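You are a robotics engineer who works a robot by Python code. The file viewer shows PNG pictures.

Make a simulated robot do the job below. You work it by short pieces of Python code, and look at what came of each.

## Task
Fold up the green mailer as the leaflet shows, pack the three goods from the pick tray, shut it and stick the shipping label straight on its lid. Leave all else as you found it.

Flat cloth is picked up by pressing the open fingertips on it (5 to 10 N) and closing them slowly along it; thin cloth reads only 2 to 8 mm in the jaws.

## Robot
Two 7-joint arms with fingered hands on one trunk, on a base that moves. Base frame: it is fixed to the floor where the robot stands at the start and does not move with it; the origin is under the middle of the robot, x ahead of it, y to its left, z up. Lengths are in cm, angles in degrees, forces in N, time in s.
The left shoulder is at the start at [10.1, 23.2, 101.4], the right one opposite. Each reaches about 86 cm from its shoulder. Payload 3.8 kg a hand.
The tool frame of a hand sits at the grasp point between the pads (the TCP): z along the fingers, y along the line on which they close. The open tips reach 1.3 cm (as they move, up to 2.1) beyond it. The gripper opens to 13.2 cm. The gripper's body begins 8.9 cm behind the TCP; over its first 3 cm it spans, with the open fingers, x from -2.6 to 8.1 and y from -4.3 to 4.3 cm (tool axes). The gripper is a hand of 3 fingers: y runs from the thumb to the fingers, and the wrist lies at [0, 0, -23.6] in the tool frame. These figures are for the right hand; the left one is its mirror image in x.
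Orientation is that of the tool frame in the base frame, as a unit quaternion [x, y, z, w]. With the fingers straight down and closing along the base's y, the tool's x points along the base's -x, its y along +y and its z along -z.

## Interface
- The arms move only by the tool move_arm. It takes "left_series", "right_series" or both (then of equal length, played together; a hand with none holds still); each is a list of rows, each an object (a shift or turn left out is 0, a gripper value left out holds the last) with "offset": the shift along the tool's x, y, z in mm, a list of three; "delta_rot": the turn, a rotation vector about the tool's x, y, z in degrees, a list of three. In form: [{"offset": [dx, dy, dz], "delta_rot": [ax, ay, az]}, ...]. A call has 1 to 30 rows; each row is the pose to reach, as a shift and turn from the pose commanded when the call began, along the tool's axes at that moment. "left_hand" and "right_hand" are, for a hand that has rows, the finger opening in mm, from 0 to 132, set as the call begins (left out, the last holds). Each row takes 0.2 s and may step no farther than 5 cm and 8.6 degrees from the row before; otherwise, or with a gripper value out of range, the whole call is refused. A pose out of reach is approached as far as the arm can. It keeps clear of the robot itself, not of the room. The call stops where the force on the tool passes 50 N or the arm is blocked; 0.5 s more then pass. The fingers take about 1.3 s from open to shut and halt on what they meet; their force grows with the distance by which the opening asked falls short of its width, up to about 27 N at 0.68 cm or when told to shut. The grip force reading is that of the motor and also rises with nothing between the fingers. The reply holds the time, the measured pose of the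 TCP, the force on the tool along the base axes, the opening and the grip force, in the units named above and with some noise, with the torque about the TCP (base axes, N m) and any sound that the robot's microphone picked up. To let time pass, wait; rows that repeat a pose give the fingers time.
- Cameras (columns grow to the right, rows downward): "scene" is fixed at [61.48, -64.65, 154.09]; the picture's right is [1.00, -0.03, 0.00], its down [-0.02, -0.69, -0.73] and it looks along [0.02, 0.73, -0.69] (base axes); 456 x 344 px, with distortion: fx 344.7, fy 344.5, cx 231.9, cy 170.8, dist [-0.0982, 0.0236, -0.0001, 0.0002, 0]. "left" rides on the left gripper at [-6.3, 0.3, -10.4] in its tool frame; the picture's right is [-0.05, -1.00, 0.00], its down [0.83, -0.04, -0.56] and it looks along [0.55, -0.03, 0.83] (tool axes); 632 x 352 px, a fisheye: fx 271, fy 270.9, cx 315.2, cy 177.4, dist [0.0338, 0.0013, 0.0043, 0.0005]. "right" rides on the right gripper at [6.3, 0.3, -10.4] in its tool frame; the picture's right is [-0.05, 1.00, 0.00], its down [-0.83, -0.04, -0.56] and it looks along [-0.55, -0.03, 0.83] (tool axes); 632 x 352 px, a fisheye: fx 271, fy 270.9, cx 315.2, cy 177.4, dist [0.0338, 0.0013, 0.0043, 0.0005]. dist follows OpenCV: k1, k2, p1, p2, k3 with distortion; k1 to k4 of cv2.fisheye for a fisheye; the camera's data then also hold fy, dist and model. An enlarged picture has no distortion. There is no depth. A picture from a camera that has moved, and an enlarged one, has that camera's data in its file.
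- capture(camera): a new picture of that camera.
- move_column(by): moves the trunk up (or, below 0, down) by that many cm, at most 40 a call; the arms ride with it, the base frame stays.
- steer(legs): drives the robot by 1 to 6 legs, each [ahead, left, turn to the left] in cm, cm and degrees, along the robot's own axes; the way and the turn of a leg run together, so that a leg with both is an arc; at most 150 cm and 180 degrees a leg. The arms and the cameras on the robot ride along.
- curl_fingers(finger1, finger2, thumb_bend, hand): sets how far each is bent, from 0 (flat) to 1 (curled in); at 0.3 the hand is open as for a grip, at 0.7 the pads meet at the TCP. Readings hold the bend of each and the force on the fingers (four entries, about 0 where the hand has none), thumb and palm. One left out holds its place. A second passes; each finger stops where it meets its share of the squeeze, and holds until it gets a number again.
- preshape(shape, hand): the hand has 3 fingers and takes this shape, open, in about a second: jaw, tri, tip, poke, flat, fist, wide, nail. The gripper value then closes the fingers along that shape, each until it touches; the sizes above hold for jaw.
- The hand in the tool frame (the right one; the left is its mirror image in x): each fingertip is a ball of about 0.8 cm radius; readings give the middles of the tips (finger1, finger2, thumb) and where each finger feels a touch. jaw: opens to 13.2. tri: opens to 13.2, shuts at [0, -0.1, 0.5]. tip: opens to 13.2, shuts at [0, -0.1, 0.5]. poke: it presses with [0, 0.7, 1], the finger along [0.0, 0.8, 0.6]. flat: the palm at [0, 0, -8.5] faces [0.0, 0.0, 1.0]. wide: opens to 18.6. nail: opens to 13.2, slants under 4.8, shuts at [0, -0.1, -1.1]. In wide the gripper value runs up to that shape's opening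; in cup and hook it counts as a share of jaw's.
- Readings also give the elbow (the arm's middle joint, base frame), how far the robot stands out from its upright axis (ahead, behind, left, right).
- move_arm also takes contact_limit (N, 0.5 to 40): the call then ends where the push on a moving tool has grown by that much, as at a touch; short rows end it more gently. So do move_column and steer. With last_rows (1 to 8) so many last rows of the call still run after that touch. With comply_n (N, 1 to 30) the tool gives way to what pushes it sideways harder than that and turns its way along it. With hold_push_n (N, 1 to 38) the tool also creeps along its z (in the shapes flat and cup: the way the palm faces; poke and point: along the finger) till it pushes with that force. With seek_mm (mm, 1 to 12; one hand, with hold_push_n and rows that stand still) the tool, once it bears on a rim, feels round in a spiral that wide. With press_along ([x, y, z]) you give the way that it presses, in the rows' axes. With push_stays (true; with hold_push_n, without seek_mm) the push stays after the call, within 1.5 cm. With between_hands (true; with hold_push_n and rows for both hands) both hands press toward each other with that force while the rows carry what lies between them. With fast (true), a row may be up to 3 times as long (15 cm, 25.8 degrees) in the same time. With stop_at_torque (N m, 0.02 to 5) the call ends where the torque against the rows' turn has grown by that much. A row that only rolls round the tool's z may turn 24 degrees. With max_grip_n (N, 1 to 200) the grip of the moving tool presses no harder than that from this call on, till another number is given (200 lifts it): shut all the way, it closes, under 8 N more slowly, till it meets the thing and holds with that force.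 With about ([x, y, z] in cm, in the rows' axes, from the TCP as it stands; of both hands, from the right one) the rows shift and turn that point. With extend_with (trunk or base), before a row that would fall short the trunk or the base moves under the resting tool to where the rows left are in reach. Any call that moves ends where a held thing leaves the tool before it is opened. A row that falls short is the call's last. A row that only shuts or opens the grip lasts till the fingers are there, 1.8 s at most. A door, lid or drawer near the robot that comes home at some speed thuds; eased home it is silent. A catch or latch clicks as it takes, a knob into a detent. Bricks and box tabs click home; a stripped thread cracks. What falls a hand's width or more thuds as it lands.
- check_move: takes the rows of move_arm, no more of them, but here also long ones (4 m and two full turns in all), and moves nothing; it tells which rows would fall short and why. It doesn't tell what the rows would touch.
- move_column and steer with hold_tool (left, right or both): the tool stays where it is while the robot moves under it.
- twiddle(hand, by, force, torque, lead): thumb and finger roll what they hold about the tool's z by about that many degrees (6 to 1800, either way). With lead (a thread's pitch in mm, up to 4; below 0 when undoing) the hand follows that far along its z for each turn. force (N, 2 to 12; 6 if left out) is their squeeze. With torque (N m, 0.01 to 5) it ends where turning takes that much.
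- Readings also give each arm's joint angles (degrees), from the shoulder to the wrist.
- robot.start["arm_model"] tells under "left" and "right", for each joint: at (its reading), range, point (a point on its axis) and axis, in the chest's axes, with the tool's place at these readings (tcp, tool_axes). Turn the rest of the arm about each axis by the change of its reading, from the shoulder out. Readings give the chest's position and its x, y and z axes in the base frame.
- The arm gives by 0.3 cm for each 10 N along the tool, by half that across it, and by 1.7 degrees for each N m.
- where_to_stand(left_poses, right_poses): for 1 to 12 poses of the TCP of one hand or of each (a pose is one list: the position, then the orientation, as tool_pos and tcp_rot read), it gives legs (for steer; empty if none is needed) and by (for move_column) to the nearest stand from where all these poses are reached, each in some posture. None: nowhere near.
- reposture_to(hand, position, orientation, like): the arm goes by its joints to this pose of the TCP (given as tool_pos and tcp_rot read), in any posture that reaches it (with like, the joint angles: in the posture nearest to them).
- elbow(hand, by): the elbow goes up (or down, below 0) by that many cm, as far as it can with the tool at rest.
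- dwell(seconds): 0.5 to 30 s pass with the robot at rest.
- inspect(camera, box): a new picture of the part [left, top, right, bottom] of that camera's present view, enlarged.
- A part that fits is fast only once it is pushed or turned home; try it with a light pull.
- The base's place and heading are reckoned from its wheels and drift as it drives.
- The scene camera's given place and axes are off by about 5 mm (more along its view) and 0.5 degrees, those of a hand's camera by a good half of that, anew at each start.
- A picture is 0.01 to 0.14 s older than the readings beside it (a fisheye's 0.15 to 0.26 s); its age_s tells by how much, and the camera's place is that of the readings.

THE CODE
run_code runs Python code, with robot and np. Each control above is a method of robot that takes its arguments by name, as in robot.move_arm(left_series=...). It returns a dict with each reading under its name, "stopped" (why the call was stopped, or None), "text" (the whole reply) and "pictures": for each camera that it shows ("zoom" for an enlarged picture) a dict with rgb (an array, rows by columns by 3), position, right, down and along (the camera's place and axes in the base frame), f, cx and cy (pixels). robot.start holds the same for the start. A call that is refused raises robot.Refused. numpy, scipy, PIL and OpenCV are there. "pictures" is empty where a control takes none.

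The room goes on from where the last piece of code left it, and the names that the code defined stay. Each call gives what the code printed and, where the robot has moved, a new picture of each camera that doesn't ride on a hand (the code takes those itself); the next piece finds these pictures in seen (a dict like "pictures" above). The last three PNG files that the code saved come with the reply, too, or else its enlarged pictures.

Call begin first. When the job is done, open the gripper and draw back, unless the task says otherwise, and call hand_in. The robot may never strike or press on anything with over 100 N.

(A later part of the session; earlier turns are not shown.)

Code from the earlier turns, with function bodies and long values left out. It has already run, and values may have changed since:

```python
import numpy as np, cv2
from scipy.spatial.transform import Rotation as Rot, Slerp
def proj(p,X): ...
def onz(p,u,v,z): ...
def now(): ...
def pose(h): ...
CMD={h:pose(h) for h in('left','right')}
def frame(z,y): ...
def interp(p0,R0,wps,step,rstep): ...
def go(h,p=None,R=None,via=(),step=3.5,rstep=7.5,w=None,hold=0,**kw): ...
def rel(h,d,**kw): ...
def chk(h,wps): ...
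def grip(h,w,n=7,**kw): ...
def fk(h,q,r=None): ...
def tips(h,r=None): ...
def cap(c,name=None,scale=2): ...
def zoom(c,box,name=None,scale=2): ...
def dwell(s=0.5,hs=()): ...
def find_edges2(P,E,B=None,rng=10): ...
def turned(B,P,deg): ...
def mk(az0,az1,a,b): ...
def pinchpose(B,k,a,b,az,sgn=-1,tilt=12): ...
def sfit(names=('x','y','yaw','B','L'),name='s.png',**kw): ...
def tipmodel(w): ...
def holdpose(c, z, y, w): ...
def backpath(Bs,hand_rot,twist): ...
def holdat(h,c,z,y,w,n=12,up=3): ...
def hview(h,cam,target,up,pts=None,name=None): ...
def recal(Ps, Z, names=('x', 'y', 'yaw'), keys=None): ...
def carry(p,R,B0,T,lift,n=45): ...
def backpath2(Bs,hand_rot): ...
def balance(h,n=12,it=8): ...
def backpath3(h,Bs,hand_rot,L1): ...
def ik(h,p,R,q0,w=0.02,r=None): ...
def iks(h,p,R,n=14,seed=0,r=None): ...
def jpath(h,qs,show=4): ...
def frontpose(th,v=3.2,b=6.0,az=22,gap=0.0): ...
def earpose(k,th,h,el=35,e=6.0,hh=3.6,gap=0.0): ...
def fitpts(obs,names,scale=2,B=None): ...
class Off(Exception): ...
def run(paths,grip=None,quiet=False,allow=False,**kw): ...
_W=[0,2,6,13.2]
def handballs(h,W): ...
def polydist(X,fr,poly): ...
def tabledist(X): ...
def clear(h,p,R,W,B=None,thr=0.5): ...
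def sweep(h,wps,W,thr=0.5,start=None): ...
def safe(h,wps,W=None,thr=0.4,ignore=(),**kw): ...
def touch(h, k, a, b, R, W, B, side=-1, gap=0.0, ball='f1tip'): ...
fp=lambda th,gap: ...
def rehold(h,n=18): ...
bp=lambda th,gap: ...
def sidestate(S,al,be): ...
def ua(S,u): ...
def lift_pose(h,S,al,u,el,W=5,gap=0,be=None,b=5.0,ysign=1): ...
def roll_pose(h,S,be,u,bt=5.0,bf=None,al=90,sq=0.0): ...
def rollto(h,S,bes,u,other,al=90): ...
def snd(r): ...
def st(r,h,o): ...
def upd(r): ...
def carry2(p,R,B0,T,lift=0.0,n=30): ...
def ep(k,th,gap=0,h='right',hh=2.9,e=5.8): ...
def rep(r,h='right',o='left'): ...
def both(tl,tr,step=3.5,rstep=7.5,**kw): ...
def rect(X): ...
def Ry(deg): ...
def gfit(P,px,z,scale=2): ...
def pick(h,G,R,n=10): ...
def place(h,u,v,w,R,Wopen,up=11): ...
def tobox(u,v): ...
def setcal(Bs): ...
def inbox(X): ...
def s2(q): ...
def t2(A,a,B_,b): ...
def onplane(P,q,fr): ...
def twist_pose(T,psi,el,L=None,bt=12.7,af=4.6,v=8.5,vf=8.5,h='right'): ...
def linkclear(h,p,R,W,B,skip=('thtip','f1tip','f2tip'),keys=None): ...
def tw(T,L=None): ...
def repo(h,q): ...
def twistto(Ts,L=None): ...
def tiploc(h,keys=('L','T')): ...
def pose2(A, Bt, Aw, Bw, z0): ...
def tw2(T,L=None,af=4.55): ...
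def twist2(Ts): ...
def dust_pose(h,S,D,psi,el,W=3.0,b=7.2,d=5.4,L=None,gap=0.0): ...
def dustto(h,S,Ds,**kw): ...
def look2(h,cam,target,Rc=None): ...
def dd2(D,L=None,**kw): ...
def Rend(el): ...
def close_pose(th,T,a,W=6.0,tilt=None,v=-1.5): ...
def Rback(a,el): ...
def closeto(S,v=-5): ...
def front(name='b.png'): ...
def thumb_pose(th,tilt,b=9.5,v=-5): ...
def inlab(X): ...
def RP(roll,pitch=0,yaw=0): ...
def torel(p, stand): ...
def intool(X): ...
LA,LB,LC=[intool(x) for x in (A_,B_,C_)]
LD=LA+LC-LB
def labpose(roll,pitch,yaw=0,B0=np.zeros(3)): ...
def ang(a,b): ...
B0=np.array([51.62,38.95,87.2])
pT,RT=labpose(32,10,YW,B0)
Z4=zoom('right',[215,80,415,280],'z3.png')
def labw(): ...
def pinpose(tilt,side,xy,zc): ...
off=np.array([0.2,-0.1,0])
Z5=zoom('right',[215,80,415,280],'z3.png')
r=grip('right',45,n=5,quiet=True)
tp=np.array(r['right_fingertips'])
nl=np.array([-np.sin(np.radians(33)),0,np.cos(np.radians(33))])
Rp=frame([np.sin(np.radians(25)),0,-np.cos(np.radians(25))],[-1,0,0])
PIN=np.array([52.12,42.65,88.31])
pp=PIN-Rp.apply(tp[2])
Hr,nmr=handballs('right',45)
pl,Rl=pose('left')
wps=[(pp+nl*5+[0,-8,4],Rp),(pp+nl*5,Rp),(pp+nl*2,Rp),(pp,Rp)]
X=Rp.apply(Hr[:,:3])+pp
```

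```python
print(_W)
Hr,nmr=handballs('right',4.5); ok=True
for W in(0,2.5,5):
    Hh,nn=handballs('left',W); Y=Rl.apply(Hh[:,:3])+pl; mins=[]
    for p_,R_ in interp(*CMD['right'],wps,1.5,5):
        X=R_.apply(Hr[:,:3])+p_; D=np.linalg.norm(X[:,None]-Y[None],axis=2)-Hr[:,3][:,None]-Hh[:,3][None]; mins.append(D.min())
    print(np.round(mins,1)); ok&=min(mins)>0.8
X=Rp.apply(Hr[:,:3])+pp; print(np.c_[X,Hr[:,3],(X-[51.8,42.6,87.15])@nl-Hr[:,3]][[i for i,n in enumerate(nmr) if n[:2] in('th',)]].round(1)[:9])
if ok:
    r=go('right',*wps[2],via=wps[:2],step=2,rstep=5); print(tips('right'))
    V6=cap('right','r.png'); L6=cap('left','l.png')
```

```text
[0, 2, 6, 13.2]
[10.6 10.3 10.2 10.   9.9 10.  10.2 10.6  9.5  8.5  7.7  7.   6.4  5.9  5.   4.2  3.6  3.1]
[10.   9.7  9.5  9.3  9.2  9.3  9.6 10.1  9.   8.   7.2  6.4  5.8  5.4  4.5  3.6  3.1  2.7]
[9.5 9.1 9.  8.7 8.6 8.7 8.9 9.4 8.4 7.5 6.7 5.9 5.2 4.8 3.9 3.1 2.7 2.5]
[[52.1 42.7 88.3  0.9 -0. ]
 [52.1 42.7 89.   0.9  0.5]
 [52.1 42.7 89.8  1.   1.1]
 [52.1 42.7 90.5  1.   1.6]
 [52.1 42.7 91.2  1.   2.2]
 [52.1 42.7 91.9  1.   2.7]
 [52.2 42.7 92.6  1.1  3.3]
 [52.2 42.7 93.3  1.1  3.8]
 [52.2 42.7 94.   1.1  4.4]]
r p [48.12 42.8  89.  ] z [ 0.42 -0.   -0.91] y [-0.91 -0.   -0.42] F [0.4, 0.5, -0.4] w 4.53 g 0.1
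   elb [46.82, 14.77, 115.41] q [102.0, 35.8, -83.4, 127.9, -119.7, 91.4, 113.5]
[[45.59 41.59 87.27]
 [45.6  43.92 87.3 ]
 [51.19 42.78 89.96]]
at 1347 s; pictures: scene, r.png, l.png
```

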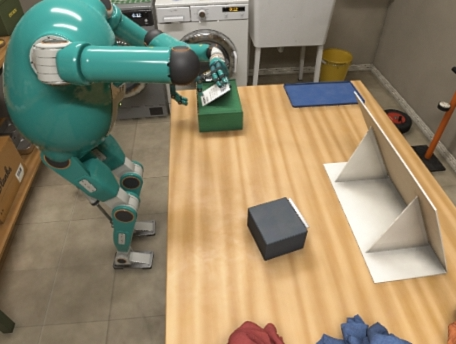

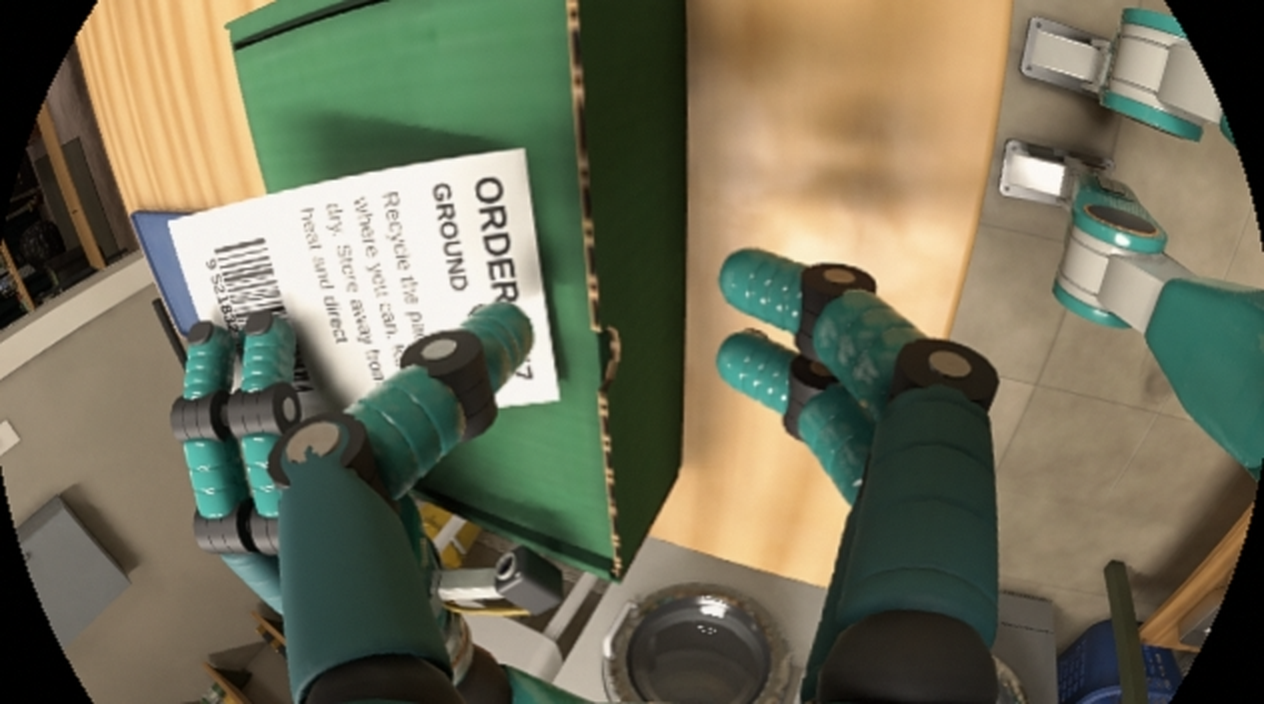

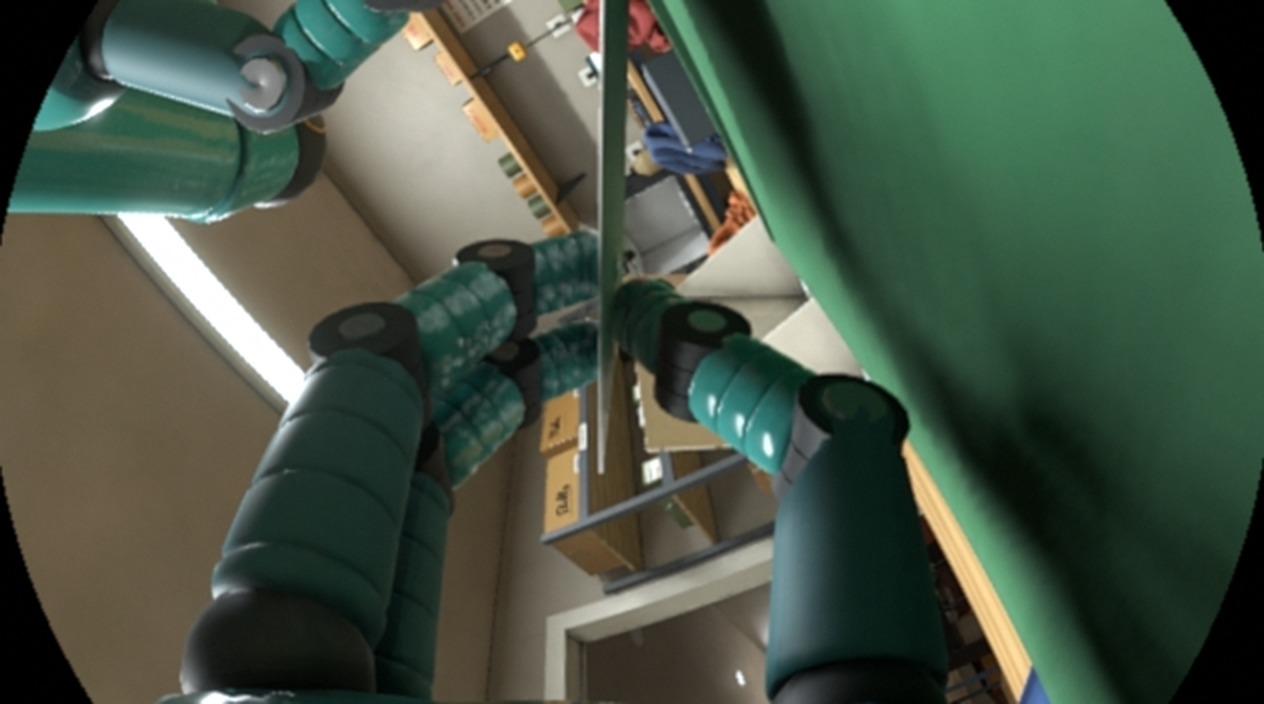

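```python
for d in [1.2,0.9,0.7,0.55,0.4,0.28,0.16,0.06,-0.04,-0.14,-0.24]:
    r=go('right',pp+nl*d+[-0.1,-0.1,0],Rp,step=0.3,hold=1,quiet=True); f=r['right_finger forces']
    print(d,tips('right')[2].round(2),f,r['right_force'],'L',r['left_finger forces'],r['stopped'])
    if f[4]>0.9 or r['stopped']: break
V7=cap('right','r.png'); Z7=zoom('right',[130,40,350,260],'z3.png')
```

```text
1.2 [51.41 42.67 89.28] [0.1, 0.0, 0.0, 0.0, 0.0, 0.1] [0.1, -0.6, 0.1] L [2.6, 1.5, 0.0, 0.0, 3.9, 0.0] None
0.9 [51.77 42.69 89.05] [0.0, 0.0, 0.0, 0.0, 0.2, 0.0] [-0.5, -0.3, 0.3] L [2.4, 1.9, 0.0, 0.0, 4.1, 0.0] None
0.7 [51.82 42.79 88.87] [0.0, 0.0, 0.0, 0.0, 0.4, 0.0] [0.2, 0.8, 0.5] L [2.1, 2.1, 0.1, 0.1, 4.3, 0.1] None
0.55 [51.81 42.64 88.69] [0.0, 0.0, 0.0, 0.0, 3.3, 0.0] [-1.1, 0.5, 2.6] L [2.2, 1.9, 0.0, 0.0, 4.3, 0.0] None
at 1350 s; pictures: scene, r.png, z3.png
```

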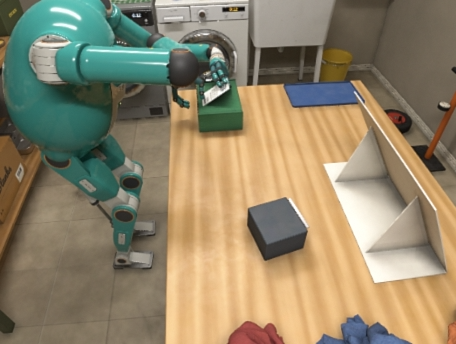

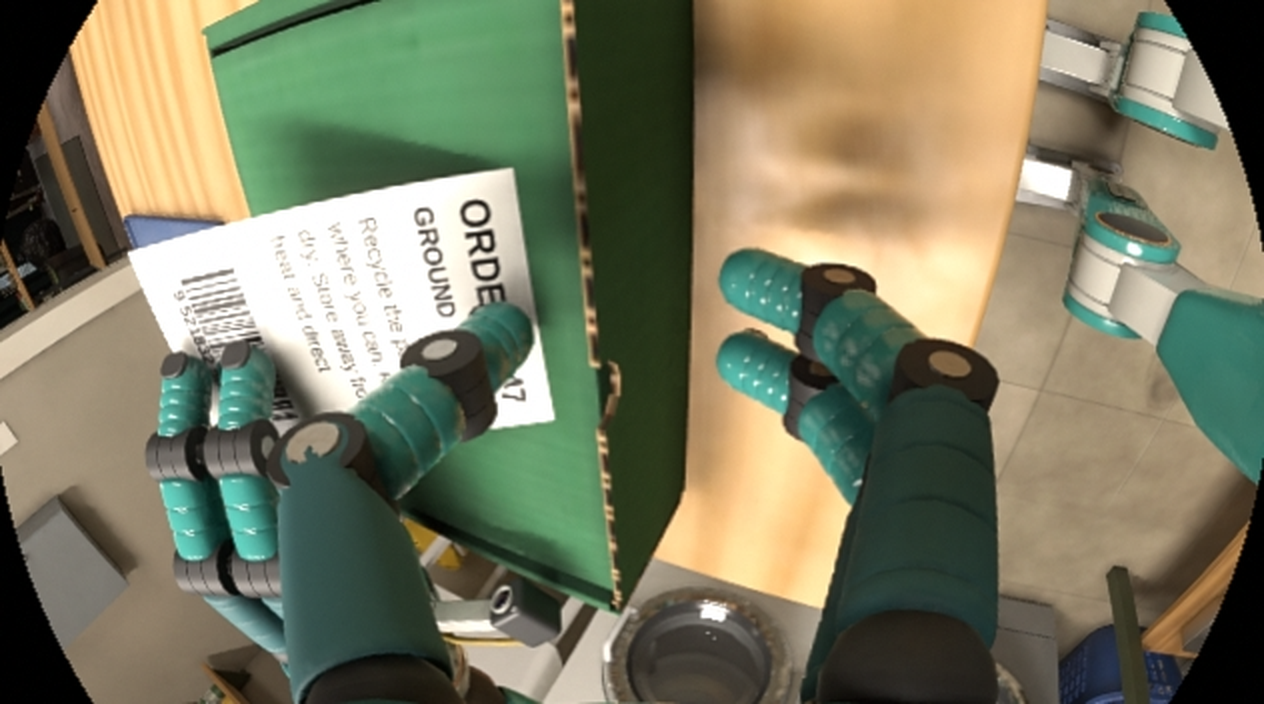

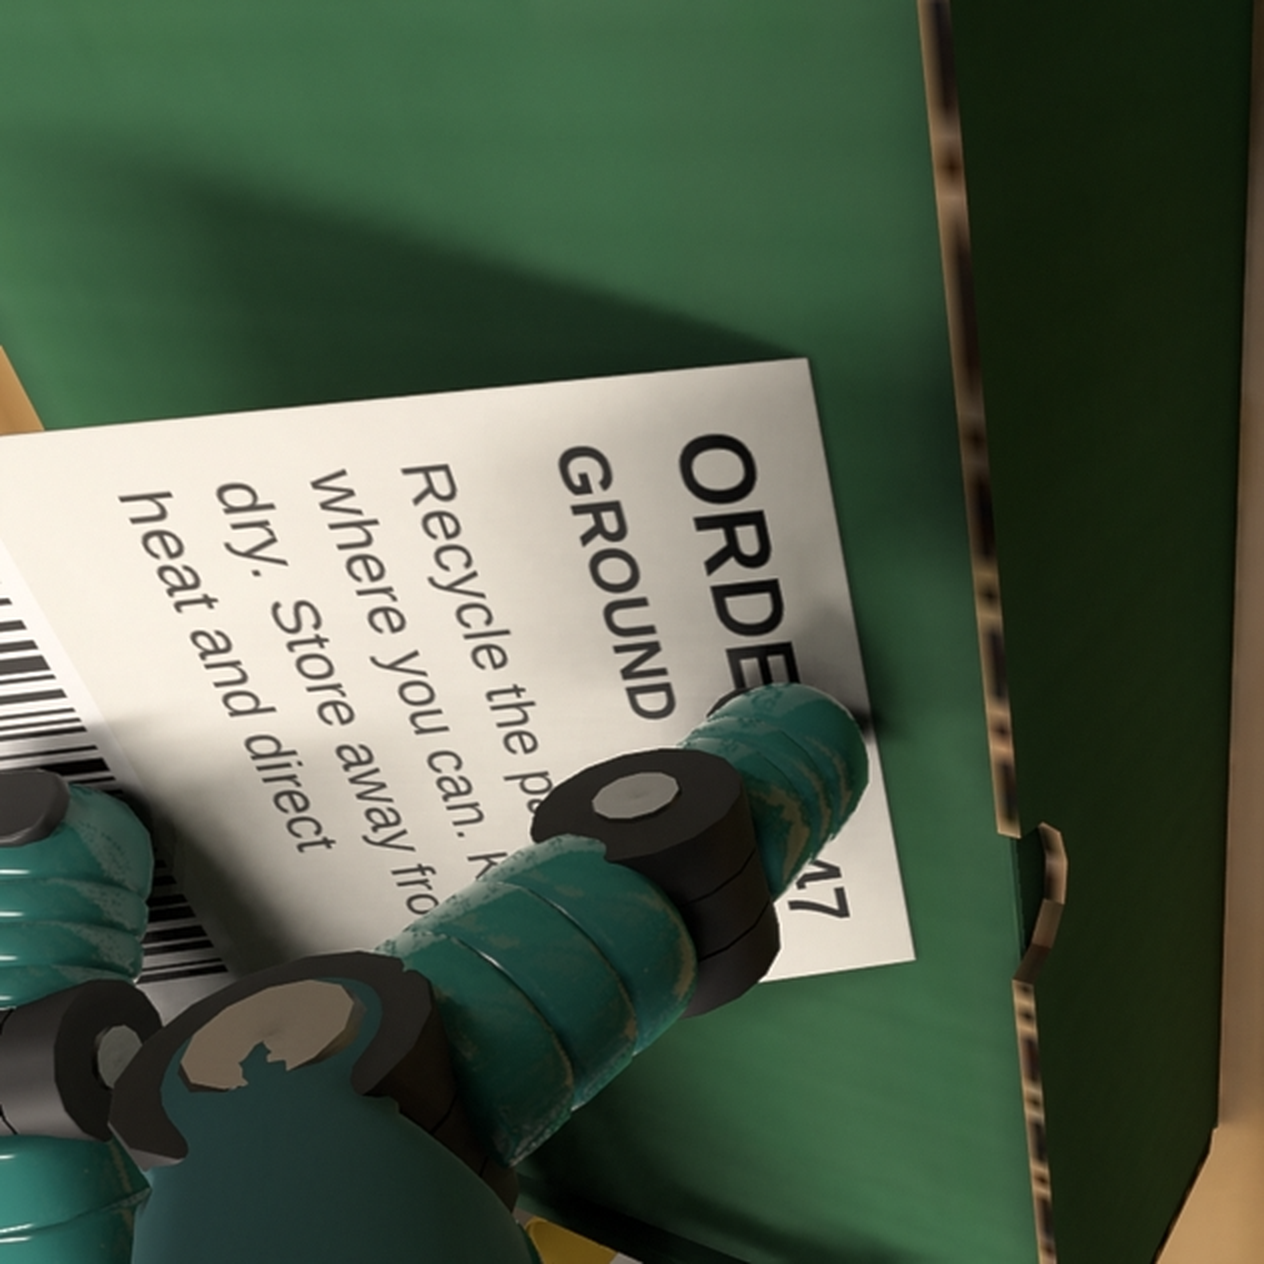

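```python
def az(a,b): d=b-a; return round(float(np.degrees(np.arctan2(d[1],d[0]))),2)
for z in(87.15,87.35):
    b_=onz(Z7,*s2((807,358)),z); c_=onz(Z7,*s2((915,959)),z); print(z,b_.round(2),c_.round(2),az(b_,c_),np.linalg.norm(b_-c_).round(2))
for z in(87.2,87.5):
    f1=onz(Z7,*s2((918,0)),z); f2=onz(Z7,*s2((1038,1263)),z); print(f1.round(2),f2.round(2),az(f1,f2))
print(tips('right'), now()['right_touch'])
L7=cap('left','l.png')
```

```text
87.15 [51.73 38.62 87.15] [51.67 46.28 87.15] 90.48 7.66
87.35 [51.57 38.56 87.35] [51.51 46.07 87.35] 90.48 7.51
[50.   35.77 87.2 ] [50.29 51.89 87.2 ] 88.99
[49.82 35.77 87.5 ] [50.1 51.4 87.5] 88.99
[[46.31 41.42 86.05]
 [46.32 43.75 86.09]
 [51.81 42.64 88.69]] [None, None, [0.01, -3.46, 1.37]]
at 1350 s; pictures: l.png
```

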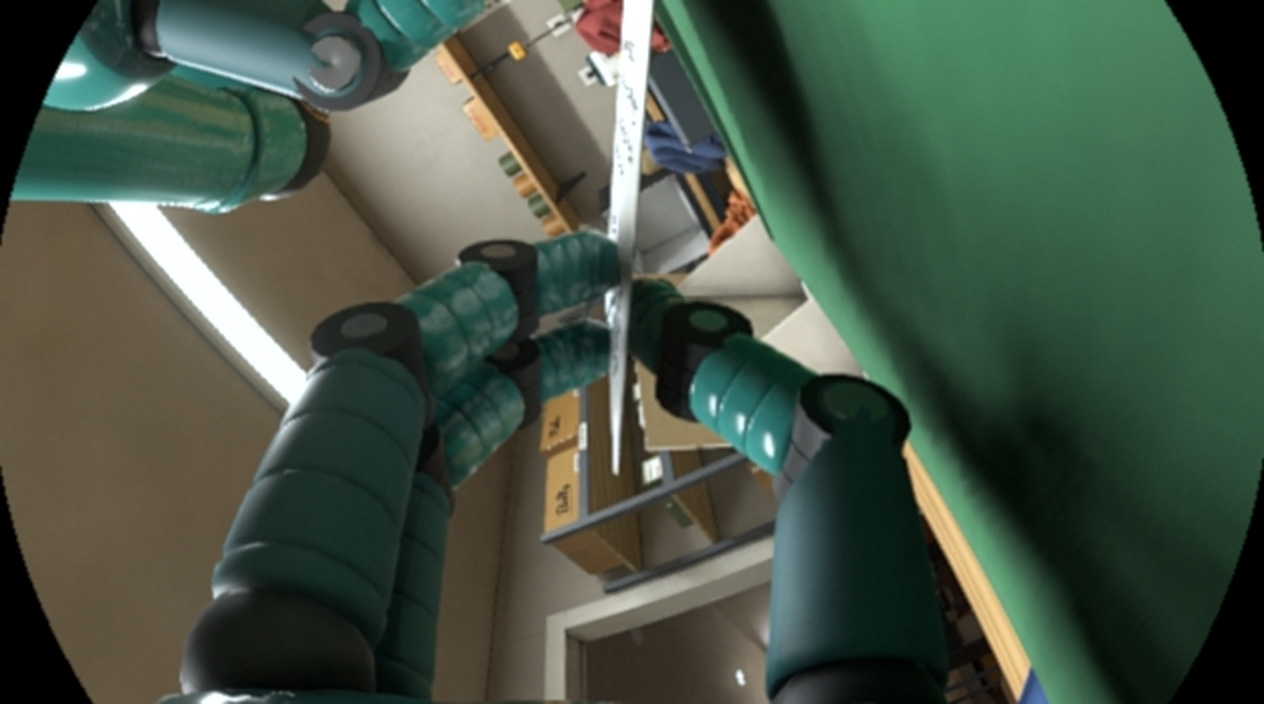

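```python
print('notch',[onz(Z7,*s2(px),87.3).round(2) for px in[(998,832),(1014,982)]])
pr,_=CMD['right']; pr=pr.copy()
r=go('right',pr+nl*0.16,Rp,step=0.3,hold=1,quiet=True); print(r['right_finger forces'])
pl,Rl=CMD['left']
r=run({'left':interp(pl,Rl,[(pl+[0,0.05,0],Rot.from_euler('z',-1.6,degrees=True)*Rl)],0.1,0.4)+[(pl+[0,0.05,0],Rot.from_euler('z',-1.6,degrees=True)*Rl)]},quiet=True); print(r['left_finger forces'],r['right_finger forces'])
r=go('right',pr+[0,0.1,0],Rp,step=0.06,hold=2,quiet=True); print(r['left_finger forces'],r['right_finger forces'],r['right_force'])
Z8=zoom('right',[130,40,350,260],'z3.png')
```

```text
notch [array([50.07, 43.73, 87.3 ]), array([50.08, 46.02, 87.3 ])]
[0.0, 0.0, 0.0, 0.1, 1.9, 0.0]
[2.0, 2.1, 0.0, 0.0, 4.2, 0.0] [0.0, 0.1, 0.0, 0.0, 0.2, 0.0]
[1.9, 1.9, 0.1, 0.0, 4.3, 0.0] [0.1, 0.0, 0.0, 0.0, 3.3, 0.0] [-0.8, -1.6, 3.9]
at 1354 s; pictures: scene, z3.png
```

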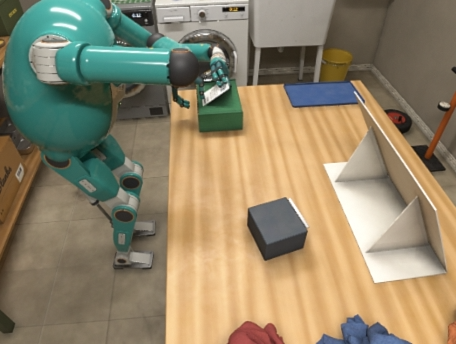

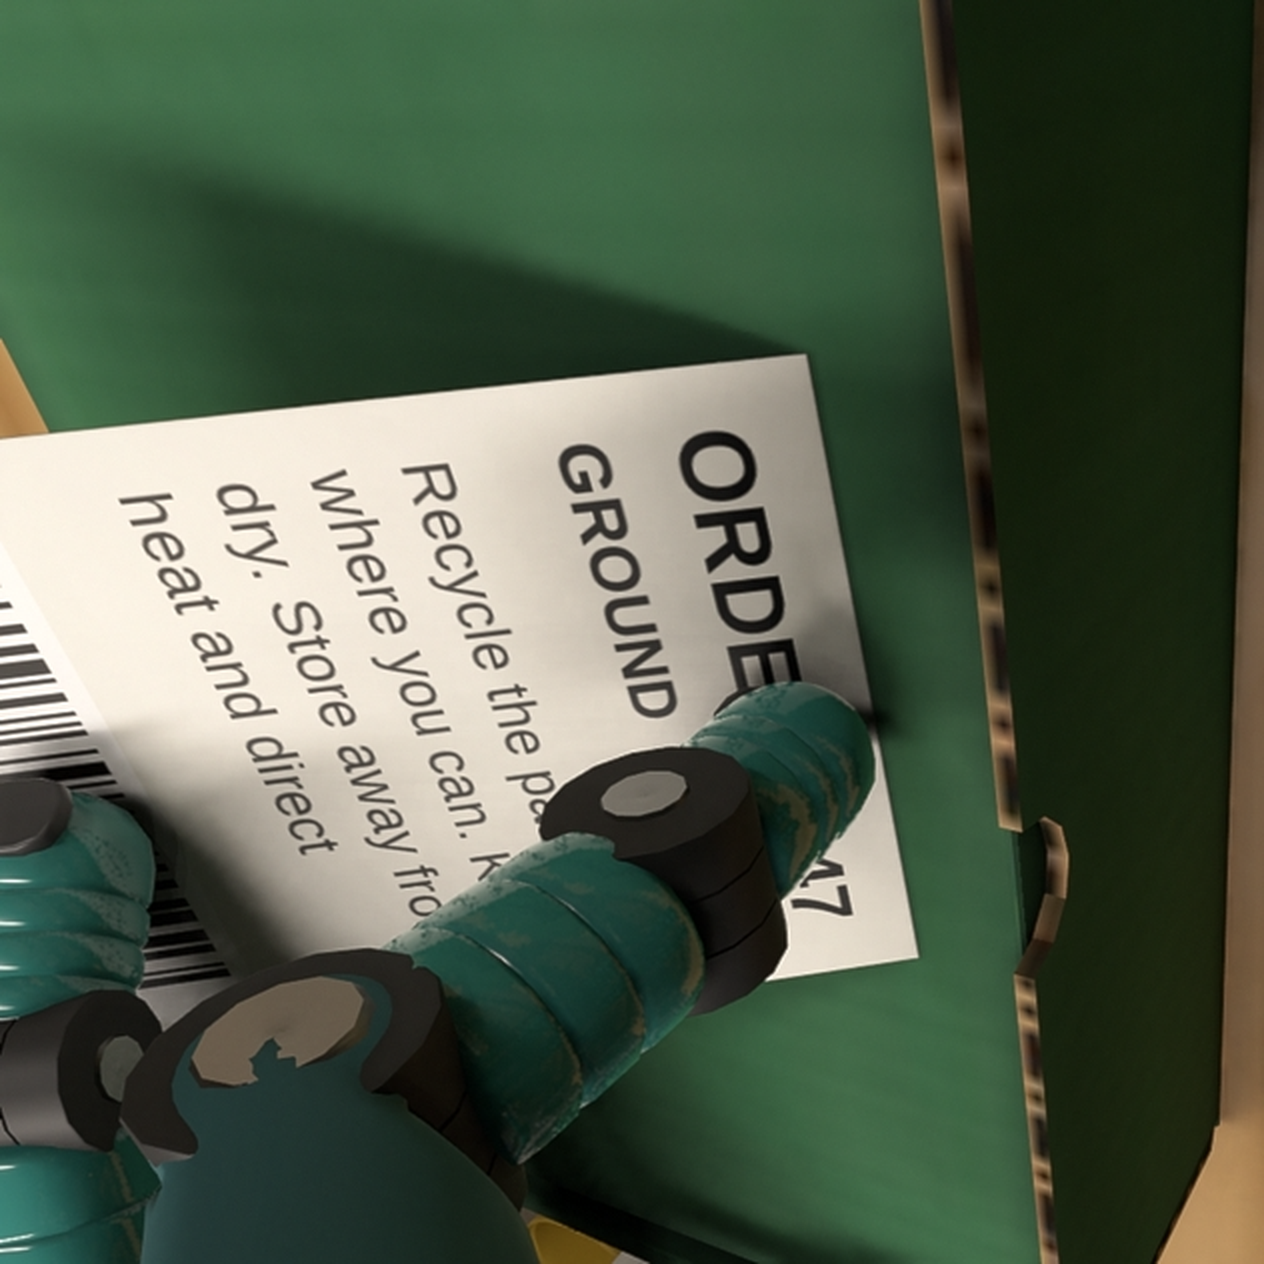

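```python
def meas(Z,b,c,f1,f2):
    b_=onz(Z,*s2(b),87.33); c_=onz(Z,*s2(c),87.33); g1=onz(Z,*s2(f1),87.4); g2=onz(Z,*s2(f2),87.4)
    print(b_.round(2),c_.round(2),az(b_,c_),'wall',az(g1,g2))
meas(Z8,(806,353),(918,957),(919,0),(1039,1263))
pr=CMD['right'][0].copy()
r=go('right',pr+nl*0.16,Rp,step=0.3,hold=2,quiet=True); print(r['right_finger forces'])
r=rel('left',[0,-0.27,0],step=0.07,hold=2,quiet=True); print(r['left_finger forces'],r['right_finger forces'],pose('left')[0])
r=go('right',pr,Rp,step=0.06,hold=2,quiet=True); print(r['left_finger forces'],r['right_finger forces'],r['right_force'])
Z9=zoom('right',[130,40,350,260],'z3.png')
```

```text
[51.52 38.64 87.33] [51.39 46.12 87.33] 91.0 wall 89.11
[0.1, 0.0, 0.1, 0.0, 0.4, 0.0]
[2.3, 1.9, 0.0, 0.1, 4.2, 0.0] [0.0, 0.0, 0.0, 0.0, 0.6, 0.0] [59.4  43.35 92.94]
[2.3, 1.7, 0.0, 0.0, 4.3, 0.0] [0.0, 0.0, 0.0, 0.0, 2.0, 0.0] [-0.4, 0.3, 2.0]
at 1357 s; pictures: scene, z3.png
```

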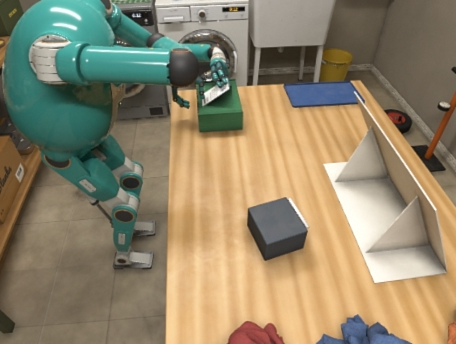

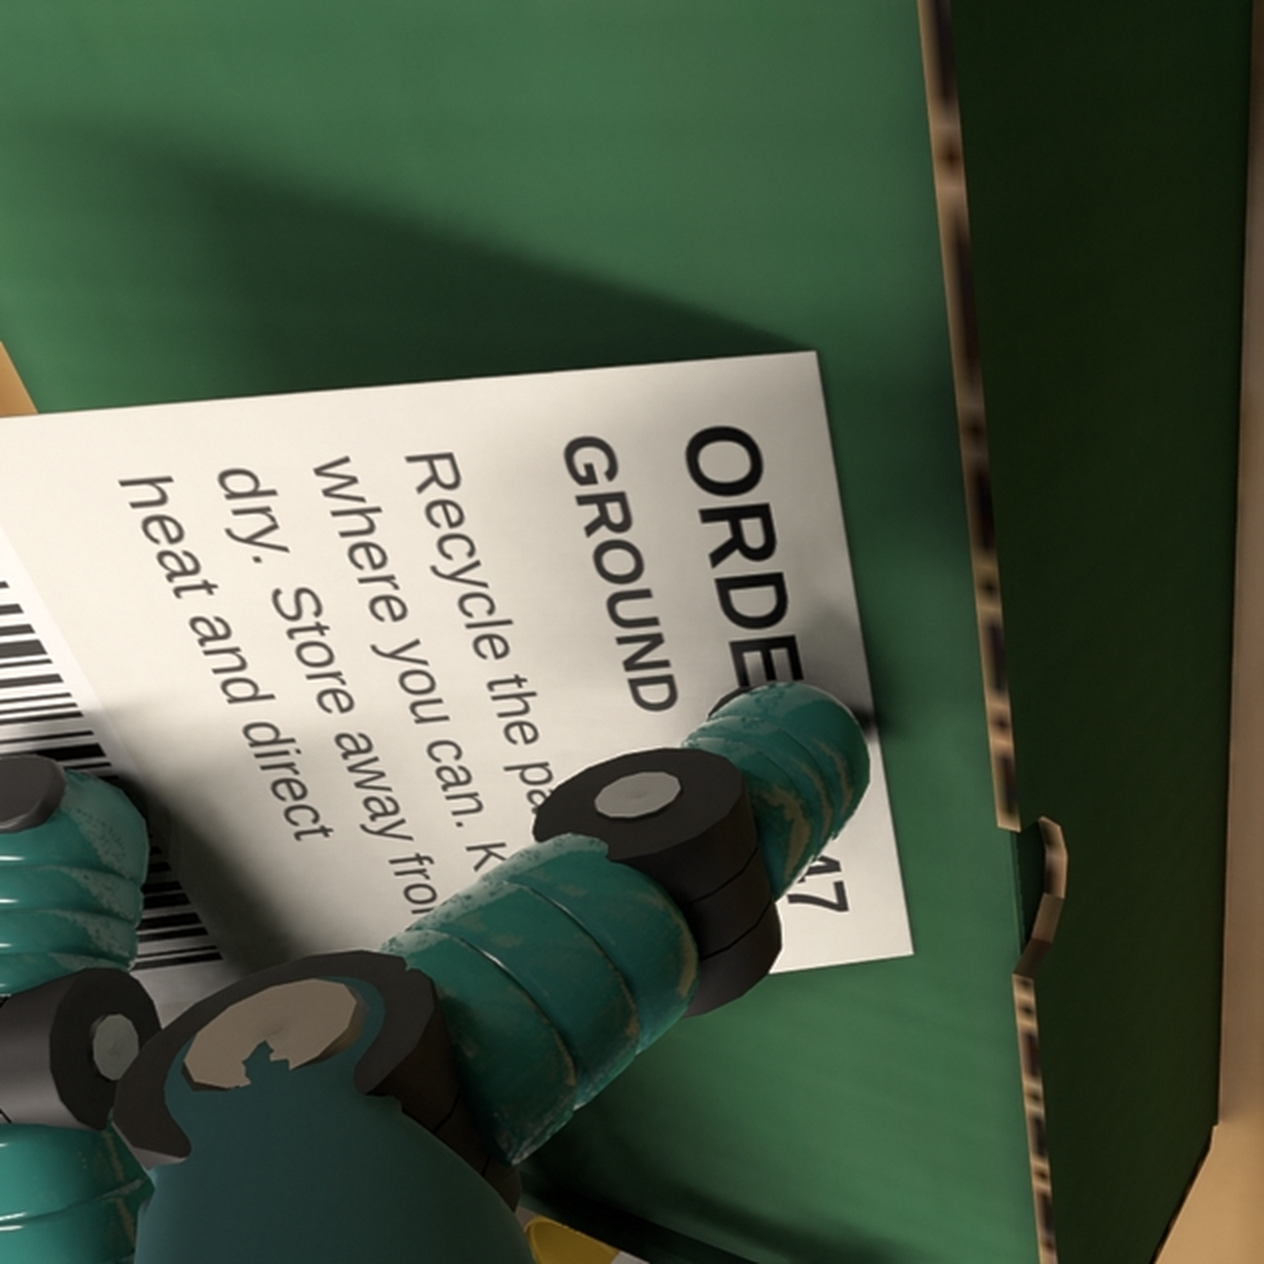

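```python
meas(Z9,(816,351),(913,954),(918,0),(1039,1263)); print('notch',[onz(Z9,*s2(px),87.3).round(2) for px in[(998,826),(1014,978)]])
pr=CMD['right'][0].copy(); pl,Rl=CMD['left']
r=go('right',pr+nl*0.08,Rp,step=0.3,hold=1,quiet=True); print(r['right_finger forces'])
n=6; r=run({'left':[(pl+[0,0.5*min(1,(i+1)/n),0],Rl) for i in range(n+2)],'right':[(pr+nl*0.08+[0,0.5*min(1,(i+1)/n),0],Rp) for i in range(n+2)]},quiet=True)
print(r['left_finger forces'],r['right_finger forces'],r['right_force'])
r=go('right',pr+[0,0.5,0],Rp,step=0.06,hold=2,quiet=True); print(r['left_finger forces'],r['right_finger forces'],r['right_force'])
Z10=zoom('right',[130,40,350,260],'z3.png')
```

```text
[51.31 38.62 87.33] [51.38 46.13 87.33] 89.49 wall 89.11
notch [array([49.9 , 43.77, 87.3 ]), array([49.92, 46.08, 87.3 ])]
[0.0, 0.0, 0.0, 0.0, 0.5, 0.0]
[2.2, 1.9, 0.0, 0.0, 4.2, 0.1] [0.0, 0.0, 0.0, 0.0, 0.2, 0.1] [-0.1, 0.8, 0.3]
[2.0, 2.0, 0.0, 0.0, 4.2, 0.0] [0.0, 0.0, 0.1, 0.0, 2.7, 0.0] [-2.3, 0.7, 2.1]
at 1360 s; pictures: scene, z3.png
```

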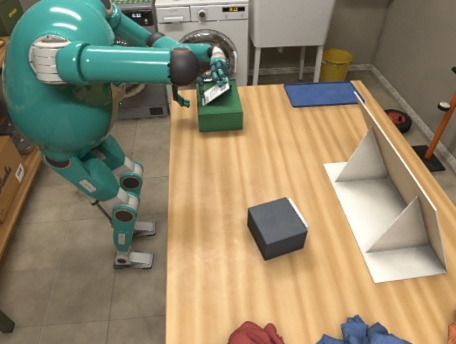

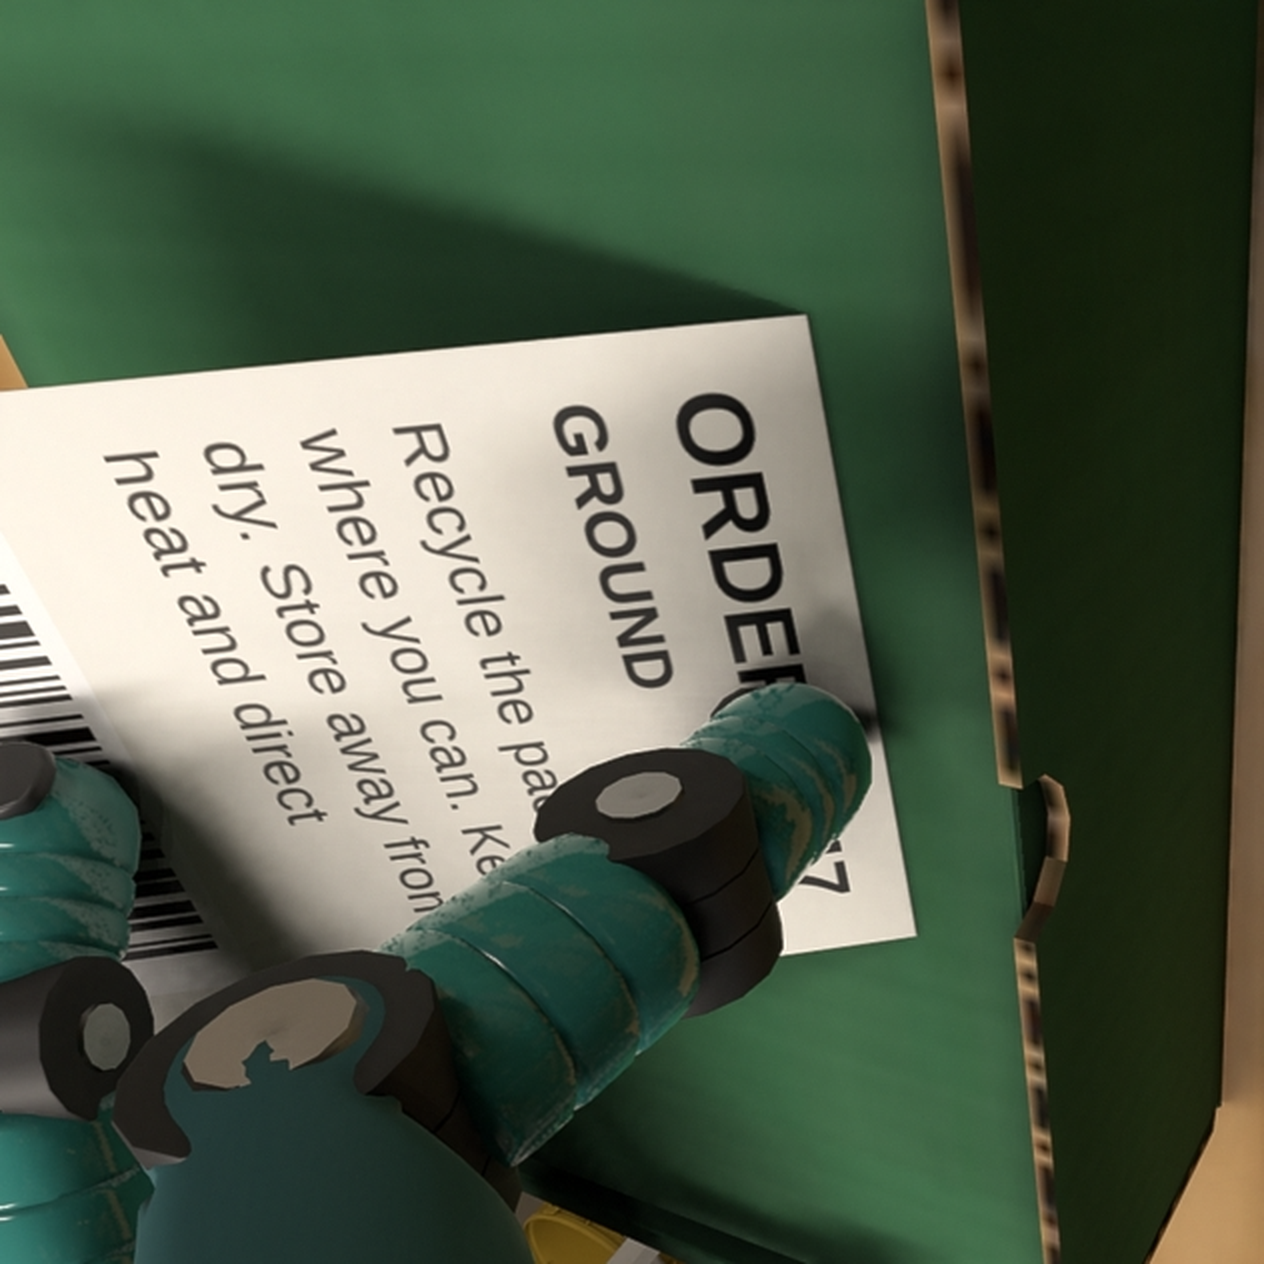

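```python
meas(Z10,(806,314),(916,936),(925,0),(1043,1263)); print('notch',[onz(Z10,*s2(px),87.3).round(2) for px in[(998,783),(1015,938)]])
print(pose('left')[0],tips('right')[2])
```

```text
[51.41 38.91 87.33] [51.33 46.43 87.33] 90.57 wall 89.16
notch [array([49.89, 43.79, 87.3 ]), array([49.88, 46.03, 87.3 ])]
[59.53 43.68 92.79] [51.59 43.42 88.78]
at 1360 s; pictures: none, as the robot has not moved
```

```python
pr=CMD['right'][0].copy()
r=go('right',pr+nl*0.1,Rp,step=0.3,hold=1,quiet=True); print(r['right_finger forces'])
r=rel('left',[0,-0.22,0],step=0.06,hold=2,quiet=True); print(r['left_finger forces'],r['right_finger forces'],pose('left')[0])
r=go('right',pr+[0,-0.1,0],Rp,step=0.06,hold=2,quiet=True); print(r['left_finger forces'],r['right_finger forces'],r['right_force'])
Z11=zoom('right',[130,40,350,260],'z3.png')
```

```text
[0.0, 0.1, 0.0, 0.0, 1.0, 0.0]
[2.3, 2.0, 0.0, 0.0, 4.4, 0.1] [0.0, 0.0, 0.1, 0.1, 2.3, 0.1] [59.49 43.52 92.91]
[2.2, 1.9, 0.0, 0.0, 4.6, 0.0] [0.1, 0.0, 0.1, 0.0, 3.6, 0.0] [-1.5, 1.7, 3.1]
at 1363 s; pictures: scene, z3.png
```

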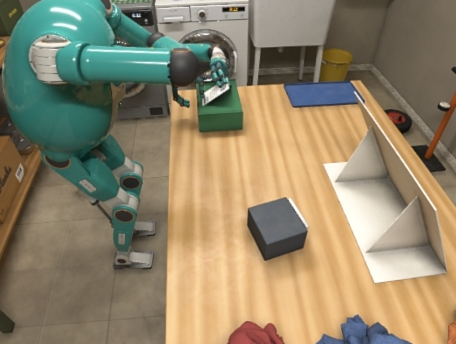

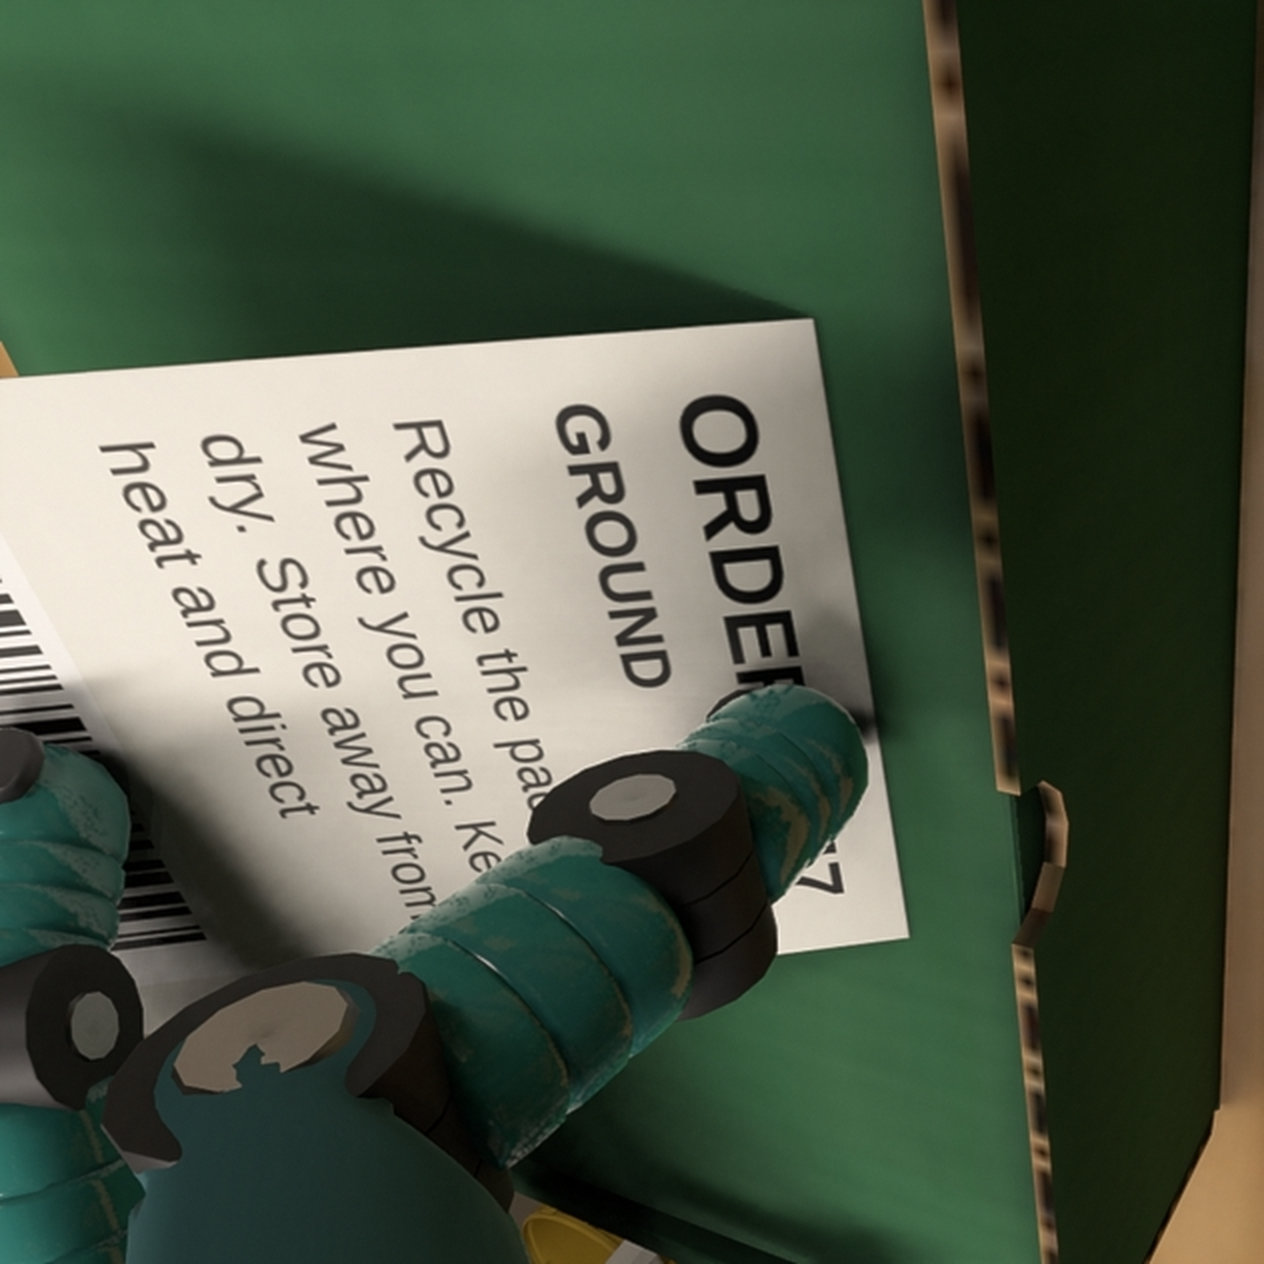

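```python
meas(Z11,(812,318),(909,938),(922,0),(1042,1263)); print('notch',[onz(Z11,*s2(px),87.3).round(2) for px in[(997,790),(1013,944)]])
r=robot.curl_fingers(hand='left',finger1=0.58,finger2=0.58); upd(r)
print(r['stopped'],r['left_bend'],r['left_fingertips'],r['left_finger forces'],r['right_finger forces'])
Z12=zoom('right',[40,40,350,300],'z3.png')
```

```text
[51.53 38.89 87.33] [51.6  46.4  87.33] 89.48 wall 89.43
notch [array([50.08, 43.81, 87.3 ]), array([50.08, 46.04, 87.3 ])]
None [0.67, 0.67, 0.69] [[-1.19, 1.3, 0.34], [1.23, 1.4, 0.37], [0.0, -0.86, 0.34]] [0.0, 0.0, 0.0, 0.1, 0.4, 0.0] [0.1, 0.0, 0.1, 0.0, 3.7, 0.1]
at 1364 s; pictures: scene, z3.png
```

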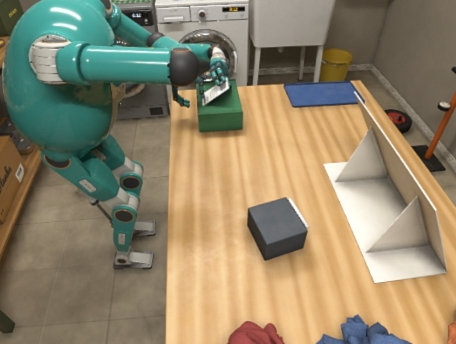

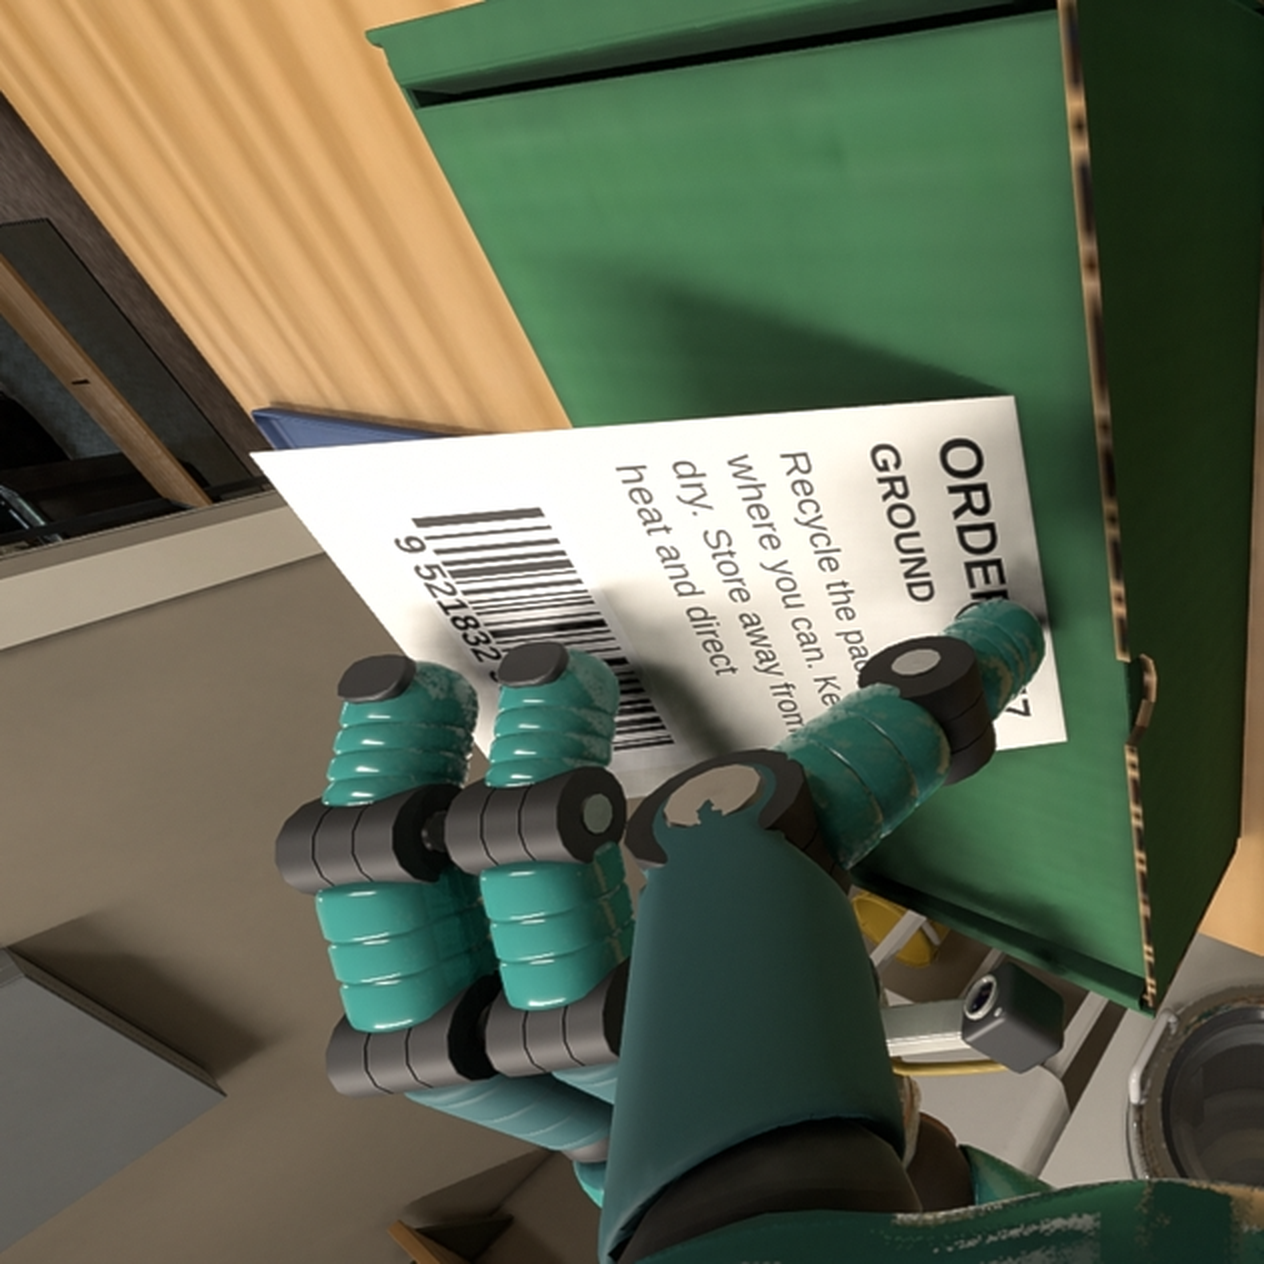

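```python
r=robot.curl_fingers(hand='left',finger1=0.55,finger2=0.55); upd(r)
print(r['stopped'],r['left_bend'],r['left_fingertips'],r['left_finger forces'],r['right_finger forces'])
r=dwell(1.0); r=now(); print(r['left_bend'],r['left_fingertips'],r['left_finger forces'],r['right_finger forces']); print(tips('left'))
```

```text
None [0.57, 0.57, 0.69] [[-1.18, 2.92, 0.48], [1.22, 2.96, 0.53], [0.0, -0.86, 0.34]] [0.0, 0.1, 0.1, 0.1, 0.4, 0.0] [0.0, 0.1, 0.0, 0.1, 3.6, 0.1]
[0.55, 0.55, 0.69] [[-1.16, 3.2, 0.56], [1.25, 3.18, 0.47], [0.0, -0.86, 0.34]] [0.0, 0.0, 0.0, 0.0, 0.5, 0.1] [0.1, 0.1, 0.0, 0.0, 3.1, 0.1]
[[56.76 42.82 94.94]
 [58.79 42.88 96.23]
 [59.93 43.21 92.17]]
at 1367 s; pictures: scene
```

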